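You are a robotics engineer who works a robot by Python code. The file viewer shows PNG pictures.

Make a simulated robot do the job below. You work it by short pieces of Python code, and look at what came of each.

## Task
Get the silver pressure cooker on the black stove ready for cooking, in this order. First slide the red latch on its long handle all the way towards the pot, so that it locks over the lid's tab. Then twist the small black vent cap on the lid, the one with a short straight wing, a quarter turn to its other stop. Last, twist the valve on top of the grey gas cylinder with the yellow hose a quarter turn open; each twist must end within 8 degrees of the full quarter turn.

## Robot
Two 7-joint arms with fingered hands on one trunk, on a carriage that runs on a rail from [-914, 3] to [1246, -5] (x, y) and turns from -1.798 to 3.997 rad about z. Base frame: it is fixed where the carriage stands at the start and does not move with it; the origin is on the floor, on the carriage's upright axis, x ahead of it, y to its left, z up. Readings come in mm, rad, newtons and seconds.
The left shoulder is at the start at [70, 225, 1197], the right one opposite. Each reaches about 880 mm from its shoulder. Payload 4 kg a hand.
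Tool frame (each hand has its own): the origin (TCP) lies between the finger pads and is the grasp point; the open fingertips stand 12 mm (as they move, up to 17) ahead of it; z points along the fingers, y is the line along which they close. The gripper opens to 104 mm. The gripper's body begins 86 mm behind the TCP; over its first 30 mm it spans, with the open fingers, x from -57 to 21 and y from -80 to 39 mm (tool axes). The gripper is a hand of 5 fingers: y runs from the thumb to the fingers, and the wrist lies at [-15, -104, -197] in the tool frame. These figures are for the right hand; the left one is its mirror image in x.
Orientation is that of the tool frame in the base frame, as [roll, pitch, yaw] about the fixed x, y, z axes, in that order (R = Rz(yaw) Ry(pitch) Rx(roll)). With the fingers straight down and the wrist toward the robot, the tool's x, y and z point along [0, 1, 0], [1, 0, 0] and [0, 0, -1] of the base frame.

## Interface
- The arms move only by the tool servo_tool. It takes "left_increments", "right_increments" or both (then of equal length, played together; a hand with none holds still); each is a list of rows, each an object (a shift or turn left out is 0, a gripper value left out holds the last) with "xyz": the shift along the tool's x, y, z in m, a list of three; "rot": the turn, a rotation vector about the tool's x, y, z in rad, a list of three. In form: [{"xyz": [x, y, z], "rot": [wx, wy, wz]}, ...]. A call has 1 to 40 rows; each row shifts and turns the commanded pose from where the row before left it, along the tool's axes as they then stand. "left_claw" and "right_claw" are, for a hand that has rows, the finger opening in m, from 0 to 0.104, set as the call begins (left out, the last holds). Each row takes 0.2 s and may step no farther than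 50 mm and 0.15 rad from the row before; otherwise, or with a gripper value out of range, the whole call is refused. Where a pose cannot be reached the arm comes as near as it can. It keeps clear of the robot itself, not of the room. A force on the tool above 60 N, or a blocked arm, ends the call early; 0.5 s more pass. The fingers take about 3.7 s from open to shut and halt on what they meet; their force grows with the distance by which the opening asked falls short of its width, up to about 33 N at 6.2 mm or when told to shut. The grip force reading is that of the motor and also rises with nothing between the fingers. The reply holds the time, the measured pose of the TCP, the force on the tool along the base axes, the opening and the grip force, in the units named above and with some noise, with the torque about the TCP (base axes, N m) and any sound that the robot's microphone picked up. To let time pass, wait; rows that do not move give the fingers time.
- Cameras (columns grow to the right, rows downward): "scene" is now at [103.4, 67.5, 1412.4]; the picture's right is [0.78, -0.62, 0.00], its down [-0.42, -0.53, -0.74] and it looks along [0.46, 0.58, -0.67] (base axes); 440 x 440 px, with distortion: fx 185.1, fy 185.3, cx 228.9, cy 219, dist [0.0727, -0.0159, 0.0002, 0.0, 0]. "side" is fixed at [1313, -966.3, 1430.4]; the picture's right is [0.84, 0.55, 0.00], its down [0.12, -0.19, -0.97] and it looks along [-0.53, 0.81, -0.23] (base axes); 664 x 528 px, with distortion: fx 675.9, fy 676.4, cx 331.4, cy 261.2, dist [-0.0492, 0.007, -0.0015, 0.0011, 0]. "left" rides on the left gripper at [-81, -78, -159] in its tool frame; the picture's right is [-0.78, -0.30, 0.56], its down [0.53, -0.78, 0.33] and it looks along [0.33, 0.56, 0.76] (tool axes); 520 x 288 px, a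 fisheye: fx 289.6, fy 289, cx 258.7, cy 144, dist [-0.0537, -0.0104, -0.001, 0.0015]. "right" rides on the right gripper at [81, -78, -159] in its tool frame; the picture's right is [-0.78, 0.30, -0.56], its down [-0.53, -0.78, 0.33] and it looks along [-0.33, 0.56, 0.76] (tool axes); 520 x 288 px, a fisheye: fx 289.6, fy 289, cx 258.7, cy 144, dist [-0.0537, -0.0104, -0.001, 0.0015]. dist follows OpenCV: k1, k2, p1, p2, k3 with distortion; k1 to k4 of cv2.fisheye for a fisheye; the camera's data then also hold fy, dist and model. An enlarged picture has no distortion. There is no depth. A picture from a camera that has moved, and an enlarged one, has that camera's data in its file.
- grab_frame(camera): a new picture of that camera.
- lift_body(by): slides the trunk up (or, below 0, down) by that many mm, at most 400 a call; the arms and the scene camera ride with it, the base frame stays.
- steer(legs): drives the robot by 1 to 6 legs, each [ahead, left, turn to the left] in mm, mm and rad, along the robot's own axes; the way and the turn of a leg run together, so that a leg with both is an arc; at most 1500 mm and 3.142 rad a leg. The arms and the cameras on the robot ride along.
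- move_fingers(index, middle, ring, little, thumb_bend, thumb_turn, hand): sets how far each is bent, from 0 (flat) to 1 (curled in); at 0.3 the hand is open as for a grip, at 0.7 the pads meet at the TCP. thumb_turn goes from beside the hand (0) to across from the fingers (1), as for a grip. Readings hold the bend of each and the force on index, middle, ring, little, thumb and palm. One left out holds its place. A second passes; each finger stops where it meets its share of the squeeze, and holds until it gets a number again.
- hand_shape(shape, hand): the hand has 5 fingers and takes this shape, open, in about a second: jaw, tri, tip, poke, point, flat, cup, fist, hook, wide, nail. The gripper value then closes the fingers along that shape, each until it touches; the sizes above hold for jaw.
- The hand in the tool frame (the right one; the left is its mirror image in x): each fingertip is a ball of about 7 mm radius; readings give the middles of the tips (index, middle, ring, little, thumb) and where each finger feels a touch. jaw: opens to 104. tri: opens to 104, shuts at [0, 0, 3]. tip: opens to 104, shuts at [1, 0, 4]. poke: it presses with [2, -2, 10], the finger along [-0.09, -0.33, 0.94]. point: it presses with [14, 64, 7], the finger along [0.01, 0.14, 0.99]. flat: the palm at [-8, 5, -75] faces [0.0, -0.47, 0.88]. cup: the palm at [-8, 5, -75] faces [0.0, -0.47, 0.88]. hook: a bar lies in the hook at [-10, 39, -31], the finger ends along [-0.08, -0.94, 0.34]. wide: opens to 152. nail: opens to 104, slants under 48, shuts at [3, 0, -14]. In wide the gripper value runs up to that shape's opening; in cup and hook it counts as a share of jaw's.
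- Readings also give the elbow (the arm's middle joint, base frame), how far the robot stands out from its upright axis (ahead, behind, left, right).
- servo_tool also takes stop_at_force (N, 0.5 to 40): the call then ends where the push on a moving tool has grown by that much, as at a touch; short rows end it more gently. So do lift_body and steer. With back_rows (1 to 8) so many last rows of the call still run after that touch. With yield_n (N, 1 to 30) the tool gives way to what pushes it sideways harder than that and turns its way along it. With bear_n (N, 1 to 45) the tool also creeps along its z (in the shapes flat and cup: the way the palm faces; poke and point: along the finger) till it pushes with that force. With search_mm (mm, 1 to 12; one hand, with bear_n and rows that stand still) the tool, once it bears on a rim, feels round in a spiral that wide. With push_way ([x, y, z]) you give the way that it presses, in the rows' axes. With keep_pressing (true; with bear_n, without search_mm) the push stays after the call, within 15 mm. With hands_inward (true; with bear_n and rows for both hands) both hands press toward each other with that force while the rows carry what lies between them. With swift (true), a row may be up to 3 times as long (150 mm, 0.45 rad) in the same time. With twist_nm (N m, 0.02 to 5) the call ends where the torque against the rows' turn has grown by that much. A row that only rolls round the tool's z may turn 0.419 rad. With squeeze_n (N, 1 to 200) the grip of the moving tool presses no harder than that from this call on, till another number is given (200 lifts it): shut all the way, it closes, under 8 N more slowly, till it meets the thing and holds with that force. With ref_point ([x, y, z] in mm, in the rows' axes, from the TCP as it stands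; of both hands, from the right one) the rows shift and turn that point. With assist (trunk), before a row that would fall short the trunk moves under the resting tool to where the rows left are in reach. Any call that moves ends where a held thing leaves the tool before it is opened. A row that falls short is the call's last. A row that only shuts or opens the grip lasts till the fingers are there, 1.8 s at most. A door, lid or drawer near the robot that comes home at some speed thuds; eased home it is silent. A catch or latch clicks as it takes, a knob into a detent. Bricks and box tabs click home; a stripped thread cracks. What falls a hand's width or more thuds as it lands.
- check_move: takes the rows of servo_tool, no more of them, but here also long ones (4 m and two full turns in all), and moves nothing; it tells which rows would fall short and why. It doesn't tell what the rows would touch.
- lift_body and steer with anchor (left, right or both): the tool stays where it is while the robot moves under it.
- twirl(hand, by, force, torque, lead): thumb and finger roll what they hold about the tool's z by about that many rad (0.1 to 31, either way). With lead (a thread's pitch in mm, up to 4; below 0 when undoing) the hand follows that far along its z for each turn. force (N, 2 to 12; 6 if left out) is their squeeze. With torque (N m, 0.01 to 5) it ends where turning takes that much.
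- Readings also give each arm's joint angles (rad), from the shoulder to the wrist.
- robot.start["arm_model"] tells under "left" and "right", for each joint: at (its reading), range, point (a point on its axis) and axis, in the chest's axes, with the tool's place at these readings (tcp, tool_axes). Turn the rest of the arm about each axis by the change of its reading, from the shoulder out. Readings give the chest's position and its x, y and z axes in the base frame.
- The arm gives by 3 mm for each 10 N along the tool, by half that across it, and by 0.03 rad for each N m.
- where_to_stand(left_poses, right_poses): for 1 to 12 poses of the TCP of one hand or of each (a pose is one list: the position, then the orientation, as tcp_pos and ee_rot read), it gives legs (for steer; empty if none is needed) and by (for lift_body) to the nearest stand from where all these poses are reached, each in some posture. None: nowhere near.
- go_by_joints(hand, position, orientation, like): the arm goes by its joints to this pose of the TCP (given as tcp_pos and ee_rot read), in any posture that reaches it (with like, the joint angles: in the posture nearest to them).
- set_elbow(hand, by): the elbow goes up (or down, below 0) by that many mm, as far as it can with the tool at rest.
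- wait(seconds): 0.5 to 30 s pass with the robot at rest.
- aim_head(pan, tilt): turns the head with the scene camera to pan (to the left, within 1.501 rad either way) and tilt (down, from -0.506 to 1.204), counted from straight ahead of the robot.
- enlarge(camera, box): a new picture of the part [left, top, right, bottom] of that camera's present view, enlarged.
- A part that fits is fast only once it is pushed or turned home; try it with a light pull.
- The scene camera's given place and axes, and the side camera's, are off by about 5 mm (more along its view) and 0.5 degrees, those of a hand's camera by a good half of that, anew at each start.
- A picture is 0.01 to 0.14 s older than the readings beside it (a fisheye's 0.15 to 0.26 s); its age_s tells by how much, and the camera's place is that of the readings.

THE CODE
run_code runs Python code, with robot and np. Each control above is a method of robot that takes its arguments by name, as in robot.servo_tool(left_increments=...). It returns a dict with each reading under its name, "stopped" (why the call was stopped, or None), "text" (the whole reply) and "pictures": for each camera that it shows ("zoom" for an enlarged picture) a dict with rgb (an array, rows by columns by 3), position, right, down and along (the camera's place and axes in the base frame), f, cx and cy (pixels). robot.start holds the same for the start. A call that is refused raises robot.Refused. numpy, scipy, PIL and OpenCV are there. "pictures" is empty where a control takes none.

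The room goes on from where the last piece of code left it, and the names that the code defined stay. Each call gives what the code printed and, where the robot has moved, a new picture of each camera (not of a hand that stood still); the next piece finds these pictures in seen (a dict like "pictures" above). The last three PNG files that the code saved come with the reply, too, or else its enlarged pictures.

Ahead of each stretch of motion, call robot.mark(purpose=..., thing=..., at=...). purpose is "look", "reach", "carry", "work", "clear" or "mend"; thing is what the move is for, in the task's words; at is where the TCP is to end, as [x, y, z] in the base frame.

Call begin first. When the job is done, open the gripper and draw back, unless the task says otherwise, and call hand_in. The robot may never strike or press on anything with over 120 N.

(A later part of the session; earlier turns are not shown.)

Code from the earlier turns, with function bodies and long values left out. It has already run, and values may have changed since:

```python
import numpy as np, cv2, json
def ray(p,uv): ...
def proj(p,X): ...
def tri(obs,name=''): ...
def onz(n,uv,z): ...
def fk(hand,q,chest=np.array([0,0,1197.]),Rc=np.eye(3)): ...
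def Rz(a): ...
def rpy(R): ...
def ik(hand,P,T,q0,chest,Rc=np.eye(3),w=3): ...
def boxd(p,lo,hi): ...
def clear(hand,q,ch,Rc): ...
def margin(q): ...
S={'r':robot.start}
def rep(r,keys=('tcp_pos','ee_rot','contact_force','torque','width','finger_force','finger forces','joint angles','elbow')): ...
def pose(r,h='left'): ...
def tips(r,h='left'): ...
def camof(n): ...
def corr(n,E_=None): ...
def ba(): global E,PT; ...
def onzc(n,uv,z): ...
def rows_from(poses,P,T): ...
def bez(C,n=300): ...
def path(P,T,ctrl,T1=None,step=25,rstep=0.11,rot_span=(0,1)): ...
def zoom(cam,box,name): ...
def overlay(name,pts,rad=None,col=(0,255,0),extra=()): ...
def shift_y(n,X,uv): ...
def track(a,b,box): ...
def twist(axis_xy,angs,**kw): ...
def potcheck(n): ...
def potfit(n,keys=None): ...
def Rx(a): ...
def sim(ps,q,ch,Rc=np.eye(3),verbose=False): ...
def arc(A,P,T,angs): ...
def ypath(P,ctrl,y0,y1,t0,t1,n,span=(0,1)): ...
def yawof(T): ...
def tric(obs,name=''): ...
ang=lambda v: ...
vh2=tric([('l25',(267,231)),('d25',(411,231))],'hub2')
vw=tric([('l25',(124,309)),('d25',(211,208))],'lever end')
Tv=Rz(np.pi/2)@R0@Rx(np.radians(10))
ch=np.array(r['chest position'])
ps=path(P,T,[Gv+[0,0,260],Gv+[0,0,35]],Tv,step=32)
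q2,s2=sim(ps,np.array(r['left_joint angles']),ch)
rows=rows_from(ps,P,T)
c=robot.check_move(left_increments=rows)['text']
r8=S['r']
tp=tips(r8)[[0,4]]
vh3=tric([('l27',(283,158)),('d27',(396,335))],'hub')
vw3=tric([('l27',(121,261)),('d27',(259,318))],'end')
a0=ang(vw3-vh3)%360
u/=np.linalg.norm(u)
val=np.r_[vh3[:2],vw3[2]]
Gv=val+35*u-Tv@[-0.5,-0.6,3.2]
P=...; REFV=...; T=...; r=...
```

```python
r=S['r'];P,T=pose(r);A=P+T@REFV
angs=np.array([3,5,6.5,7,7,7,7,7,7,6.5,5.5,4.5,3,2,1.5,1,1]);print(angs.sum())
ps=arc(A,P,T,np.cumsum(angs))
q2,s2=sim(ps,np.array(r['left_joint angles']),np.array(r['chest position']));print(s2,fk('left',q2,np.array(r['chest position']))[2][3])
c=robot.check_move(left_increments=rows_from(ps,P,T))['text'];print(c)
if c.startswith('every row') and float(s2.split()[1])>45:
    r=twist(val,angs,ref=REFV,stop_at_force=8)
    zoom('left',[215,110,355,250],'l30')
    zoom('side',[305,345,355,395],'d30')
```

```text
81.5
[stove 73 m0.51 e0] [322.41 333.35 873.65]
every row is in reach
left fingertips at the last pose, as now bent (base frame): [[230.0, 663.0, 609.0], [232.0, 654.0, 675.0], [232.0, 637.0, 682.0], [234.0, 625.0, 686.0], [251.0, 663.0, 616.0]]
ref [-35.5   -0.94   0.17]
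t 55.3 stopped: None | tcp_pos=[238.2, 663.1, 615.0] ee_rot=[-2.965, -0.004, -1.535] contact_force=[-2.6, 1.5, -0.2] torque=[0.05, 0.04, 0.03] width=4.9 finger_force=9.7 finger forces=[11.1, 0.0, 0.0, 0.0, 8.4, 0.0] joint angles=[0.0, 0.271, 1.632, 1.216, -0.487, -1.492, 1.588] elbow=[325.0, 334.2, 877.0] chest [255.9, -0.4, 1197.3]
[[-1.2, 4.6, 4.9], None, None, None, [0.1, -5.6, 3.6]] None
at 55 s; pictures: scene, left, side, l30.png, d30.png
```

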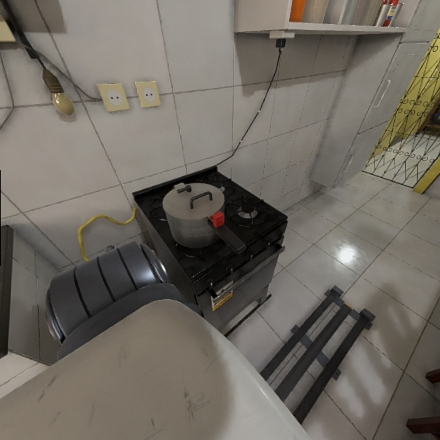

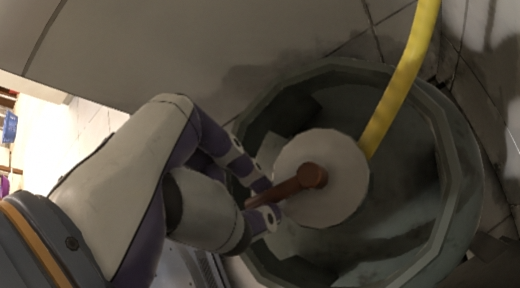

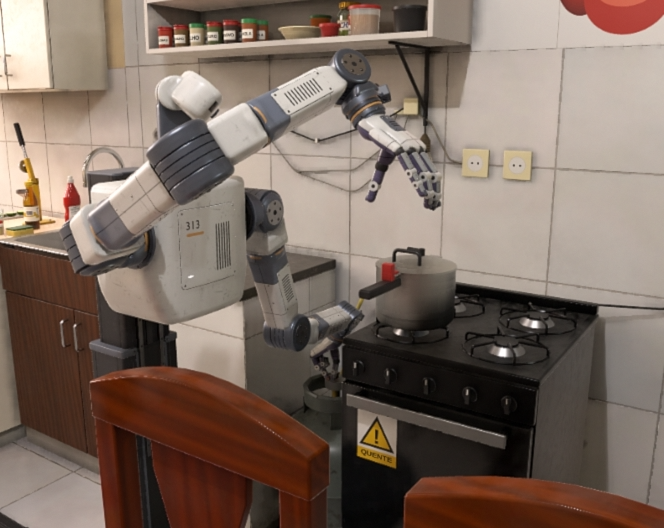

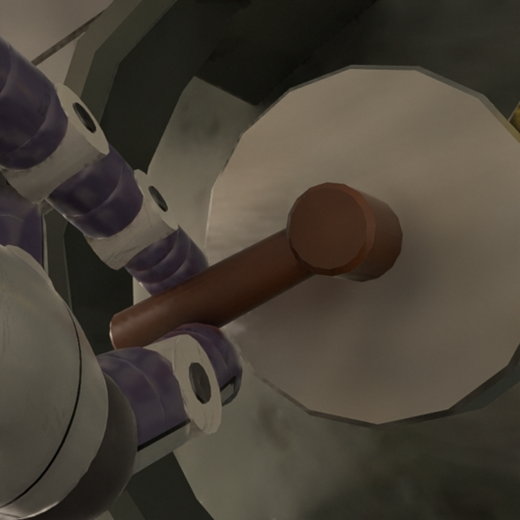

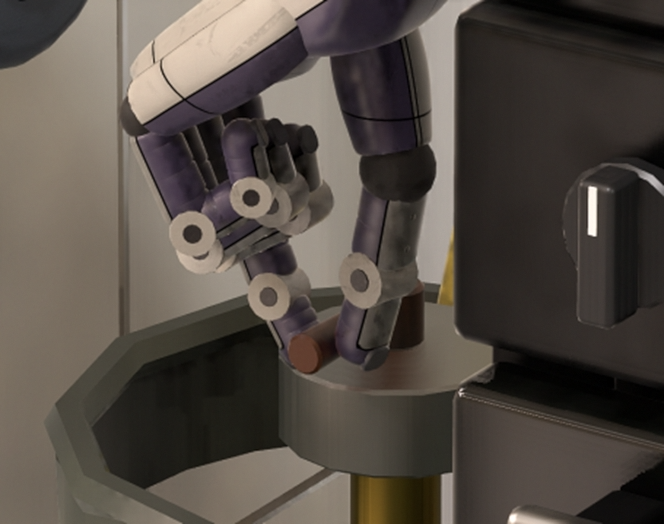

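```python
h=tric([('l30',(327,229)),('d29',(396,283))],'hub');w=tric([('l30',(120,336)),('d30',(304,354))],'end')
print(ang(w-h)%360-a0)
for n,a,b in [('l28',(279,225),(114,315)),('l30',(286,230),(117,314))]:
    print(n,ang(onzc(n,b,615)-onzc(n,a,615))%360)
r=S['r'];P,T=pose(r);ch=np.array(r['chest position'])
for End,yw in (([250,660,900],130),([250,670,850],150),([245,665,800],180)):
    ps=ypath(P,[P+[0,0,120],np.array(End)],yawof(T)%360,yw,10,10,12,span=(0.15,1))
    q2,s2=sim(ps,np.array(r['left_joint angles']),ch);print(End,yw,s2,fk('left',q2,ch)[2][3])
```

```text
hub [240.2 698.8 617.7] [1.1, 1.1]
end [238.8 648.7 612.8] [0.1, 0.1]
88.19119292008085
l28 177.6197985060334
l30 267.4151982968532
[250, 660, 900] 130 [stove 71 m0.00 e0] [280.12 365.94 890.81]
[250, 670, 850] 150 [stove 70 m0.04 e0] [274.23 355.58 887.17]
[245, 665, 800] 180 [stove 69 m0.03 e0] [320.53 356.54 883.34]
at 55 s; pictures: none, as the robot has not moved
```

```python
robot.mark(purpose='clear',thing='valve on the gas cylinder',at=[250,670,850])
r=rep(robot.servo_tool(left_increments=[{'xyz':[0,0,0]}],left_claw=0.028))
P,T=pose(r)
ps=ypath(P,[P+[0,0,120],np.array([250,670,850.])],yawof(T)%360,150,10,10,12,span=(0.15,1))
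rows=rows_from(ps,P,T)
c=robot.check_move(left_increments=rows)['text'];print(c)
if r['left_width']>22 and c.startswith('every row'):
    r=rep(robot.servo_tool(left_increments=rows,left_claw=0.06))
zoom('side',[315,360,347,388],'d31')
uv=proj(seen['scene'],np.array([586,480,1050]));zoom('scene',[uv[0]-38,uv[1]-32,uv[0]+42,uv[1]+48],'s31')
p=robot.grab_frame(camera='left')['pictures']['left'];uv=proj(p,val)
zoom('left',[uv[0]-45,uv[1]-45,uv[0]+45,uv[1]+45],'l31');
```

```text
t 56.8 stopped: None | tcp_pos=[239.6, 662.6, 615.9] ee_rot=[-2.963, -0.005, -1.537] contact_force=[1.0, -0.1, -0.1] torque=[0.02, -0.01, -0.01] width=29.5 finger_force=0.0 finger forces=[0.0, 0.1, 0.0, 0.0, 0.0, 0.1] joint angles=[-0.002, 0.269, 1.632, 1.222, -0.483, -1.492, 1.581] elbow=[324.8, 332.8, 875.7] chest [256.6, -0.3, 1197.4]
every row is in reach
left fingertips at the last pose, as now bent (base frame): [[233.0, 680.0, 843.0], [243.0, 665.0, 898.0], [235.0, 650.0, 906.0], [231.0, 639.0, 914.0], [270.0, 658.0, 851.0]]
t 59.6 stopped: None | tcp_pos=[252.0, 671.3, 849.6] ee_rot=[-2.974, 0.0, -2.101] contact_force=[0.1, 0.2, -0.1] torque=[-0.01, 0.04, -0.03] width=58.6 finger_force=0.0 finger forces=[0.1, 0.0, 0.0, 0.1, 0.1, 0.1] joint angles=[-0.169, 0.335, 1.571, 1.883, -0.264, -1.963, 0.929] elbow=[272.2, 354.3, 886.3] chest [256.6, -0.4, 1197.2]
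at 60 s; pictures: scene, left, side, d31.png, s31.png, l31.png
```

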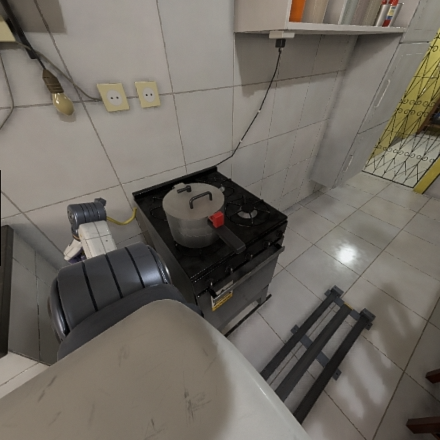

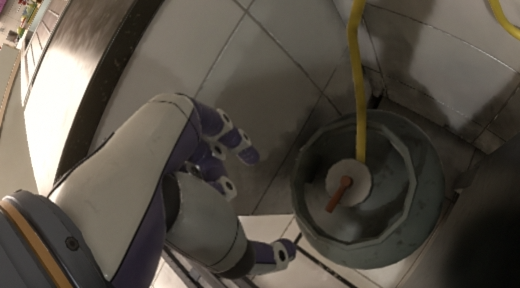

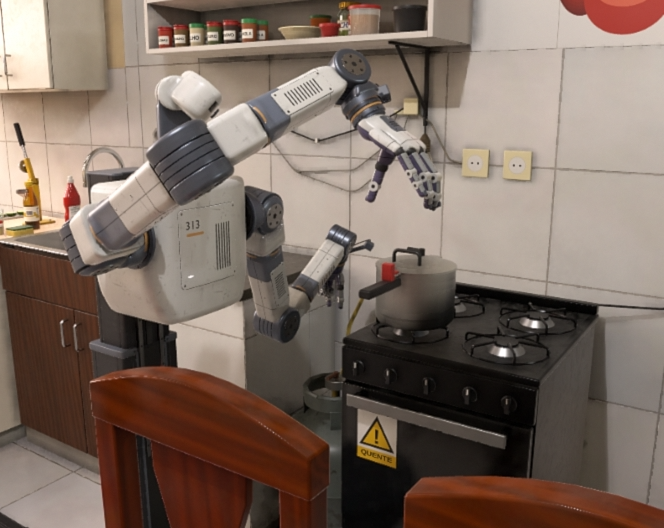

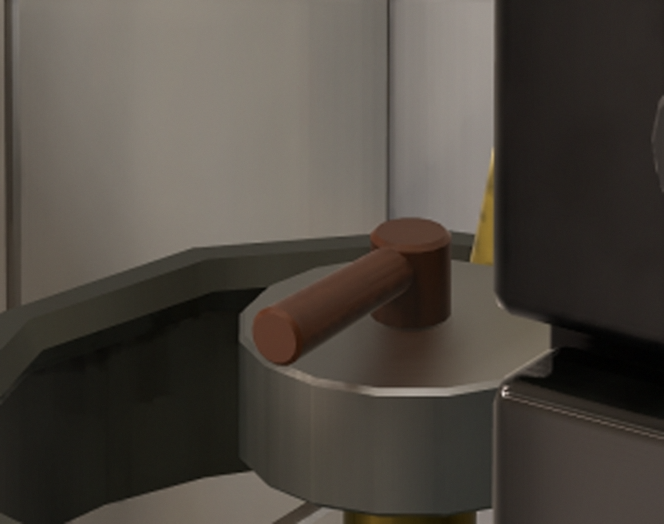

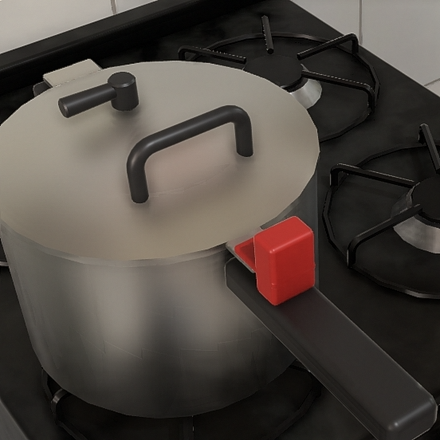

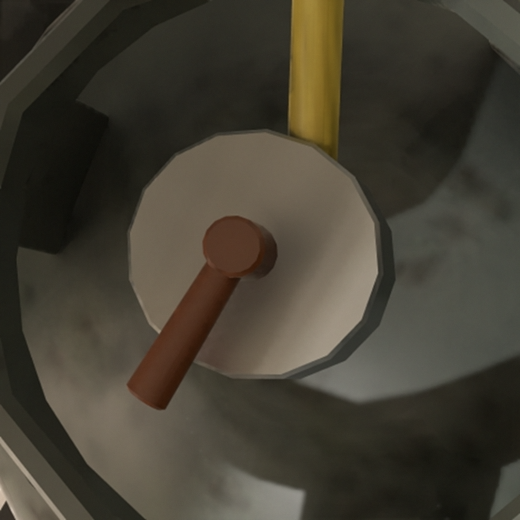

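```python
h=tric([('l31',(232,246)),('d31',(411,231))],'hub');w=tric([('l31',(146,399)),('d31',(275,336))],'end')
print('valve turned',ang(w-h)%360-a0)
zoom('side',[372,232,452,296],'d32')
print('latch',track('d23','d32',(72,240,230,410)),'cap',track('d23','d32',(280,110,445,200)))
```

```text
hub [239.3 698.8 618.1] [0.1, 0.1]
end [238.6 648.7 612.6] [0.1, 0.1]
valve turned 88.88842659796816
latch (array([0.01, 0.02], dtype=float32), 0.9857462048530579) cap (array([ 0.05, -0.  ], dtype=float32), 0.9832590222358704)
at 60 s; pictures: d32.png
```

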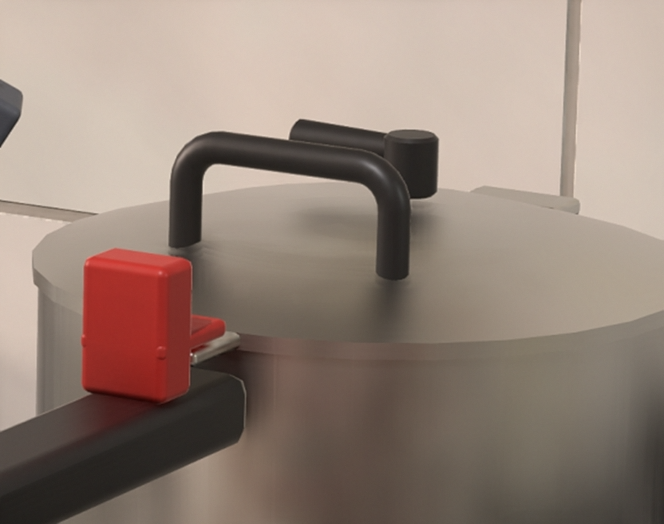

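Request:
hand_in()

```text
Handed in.
```

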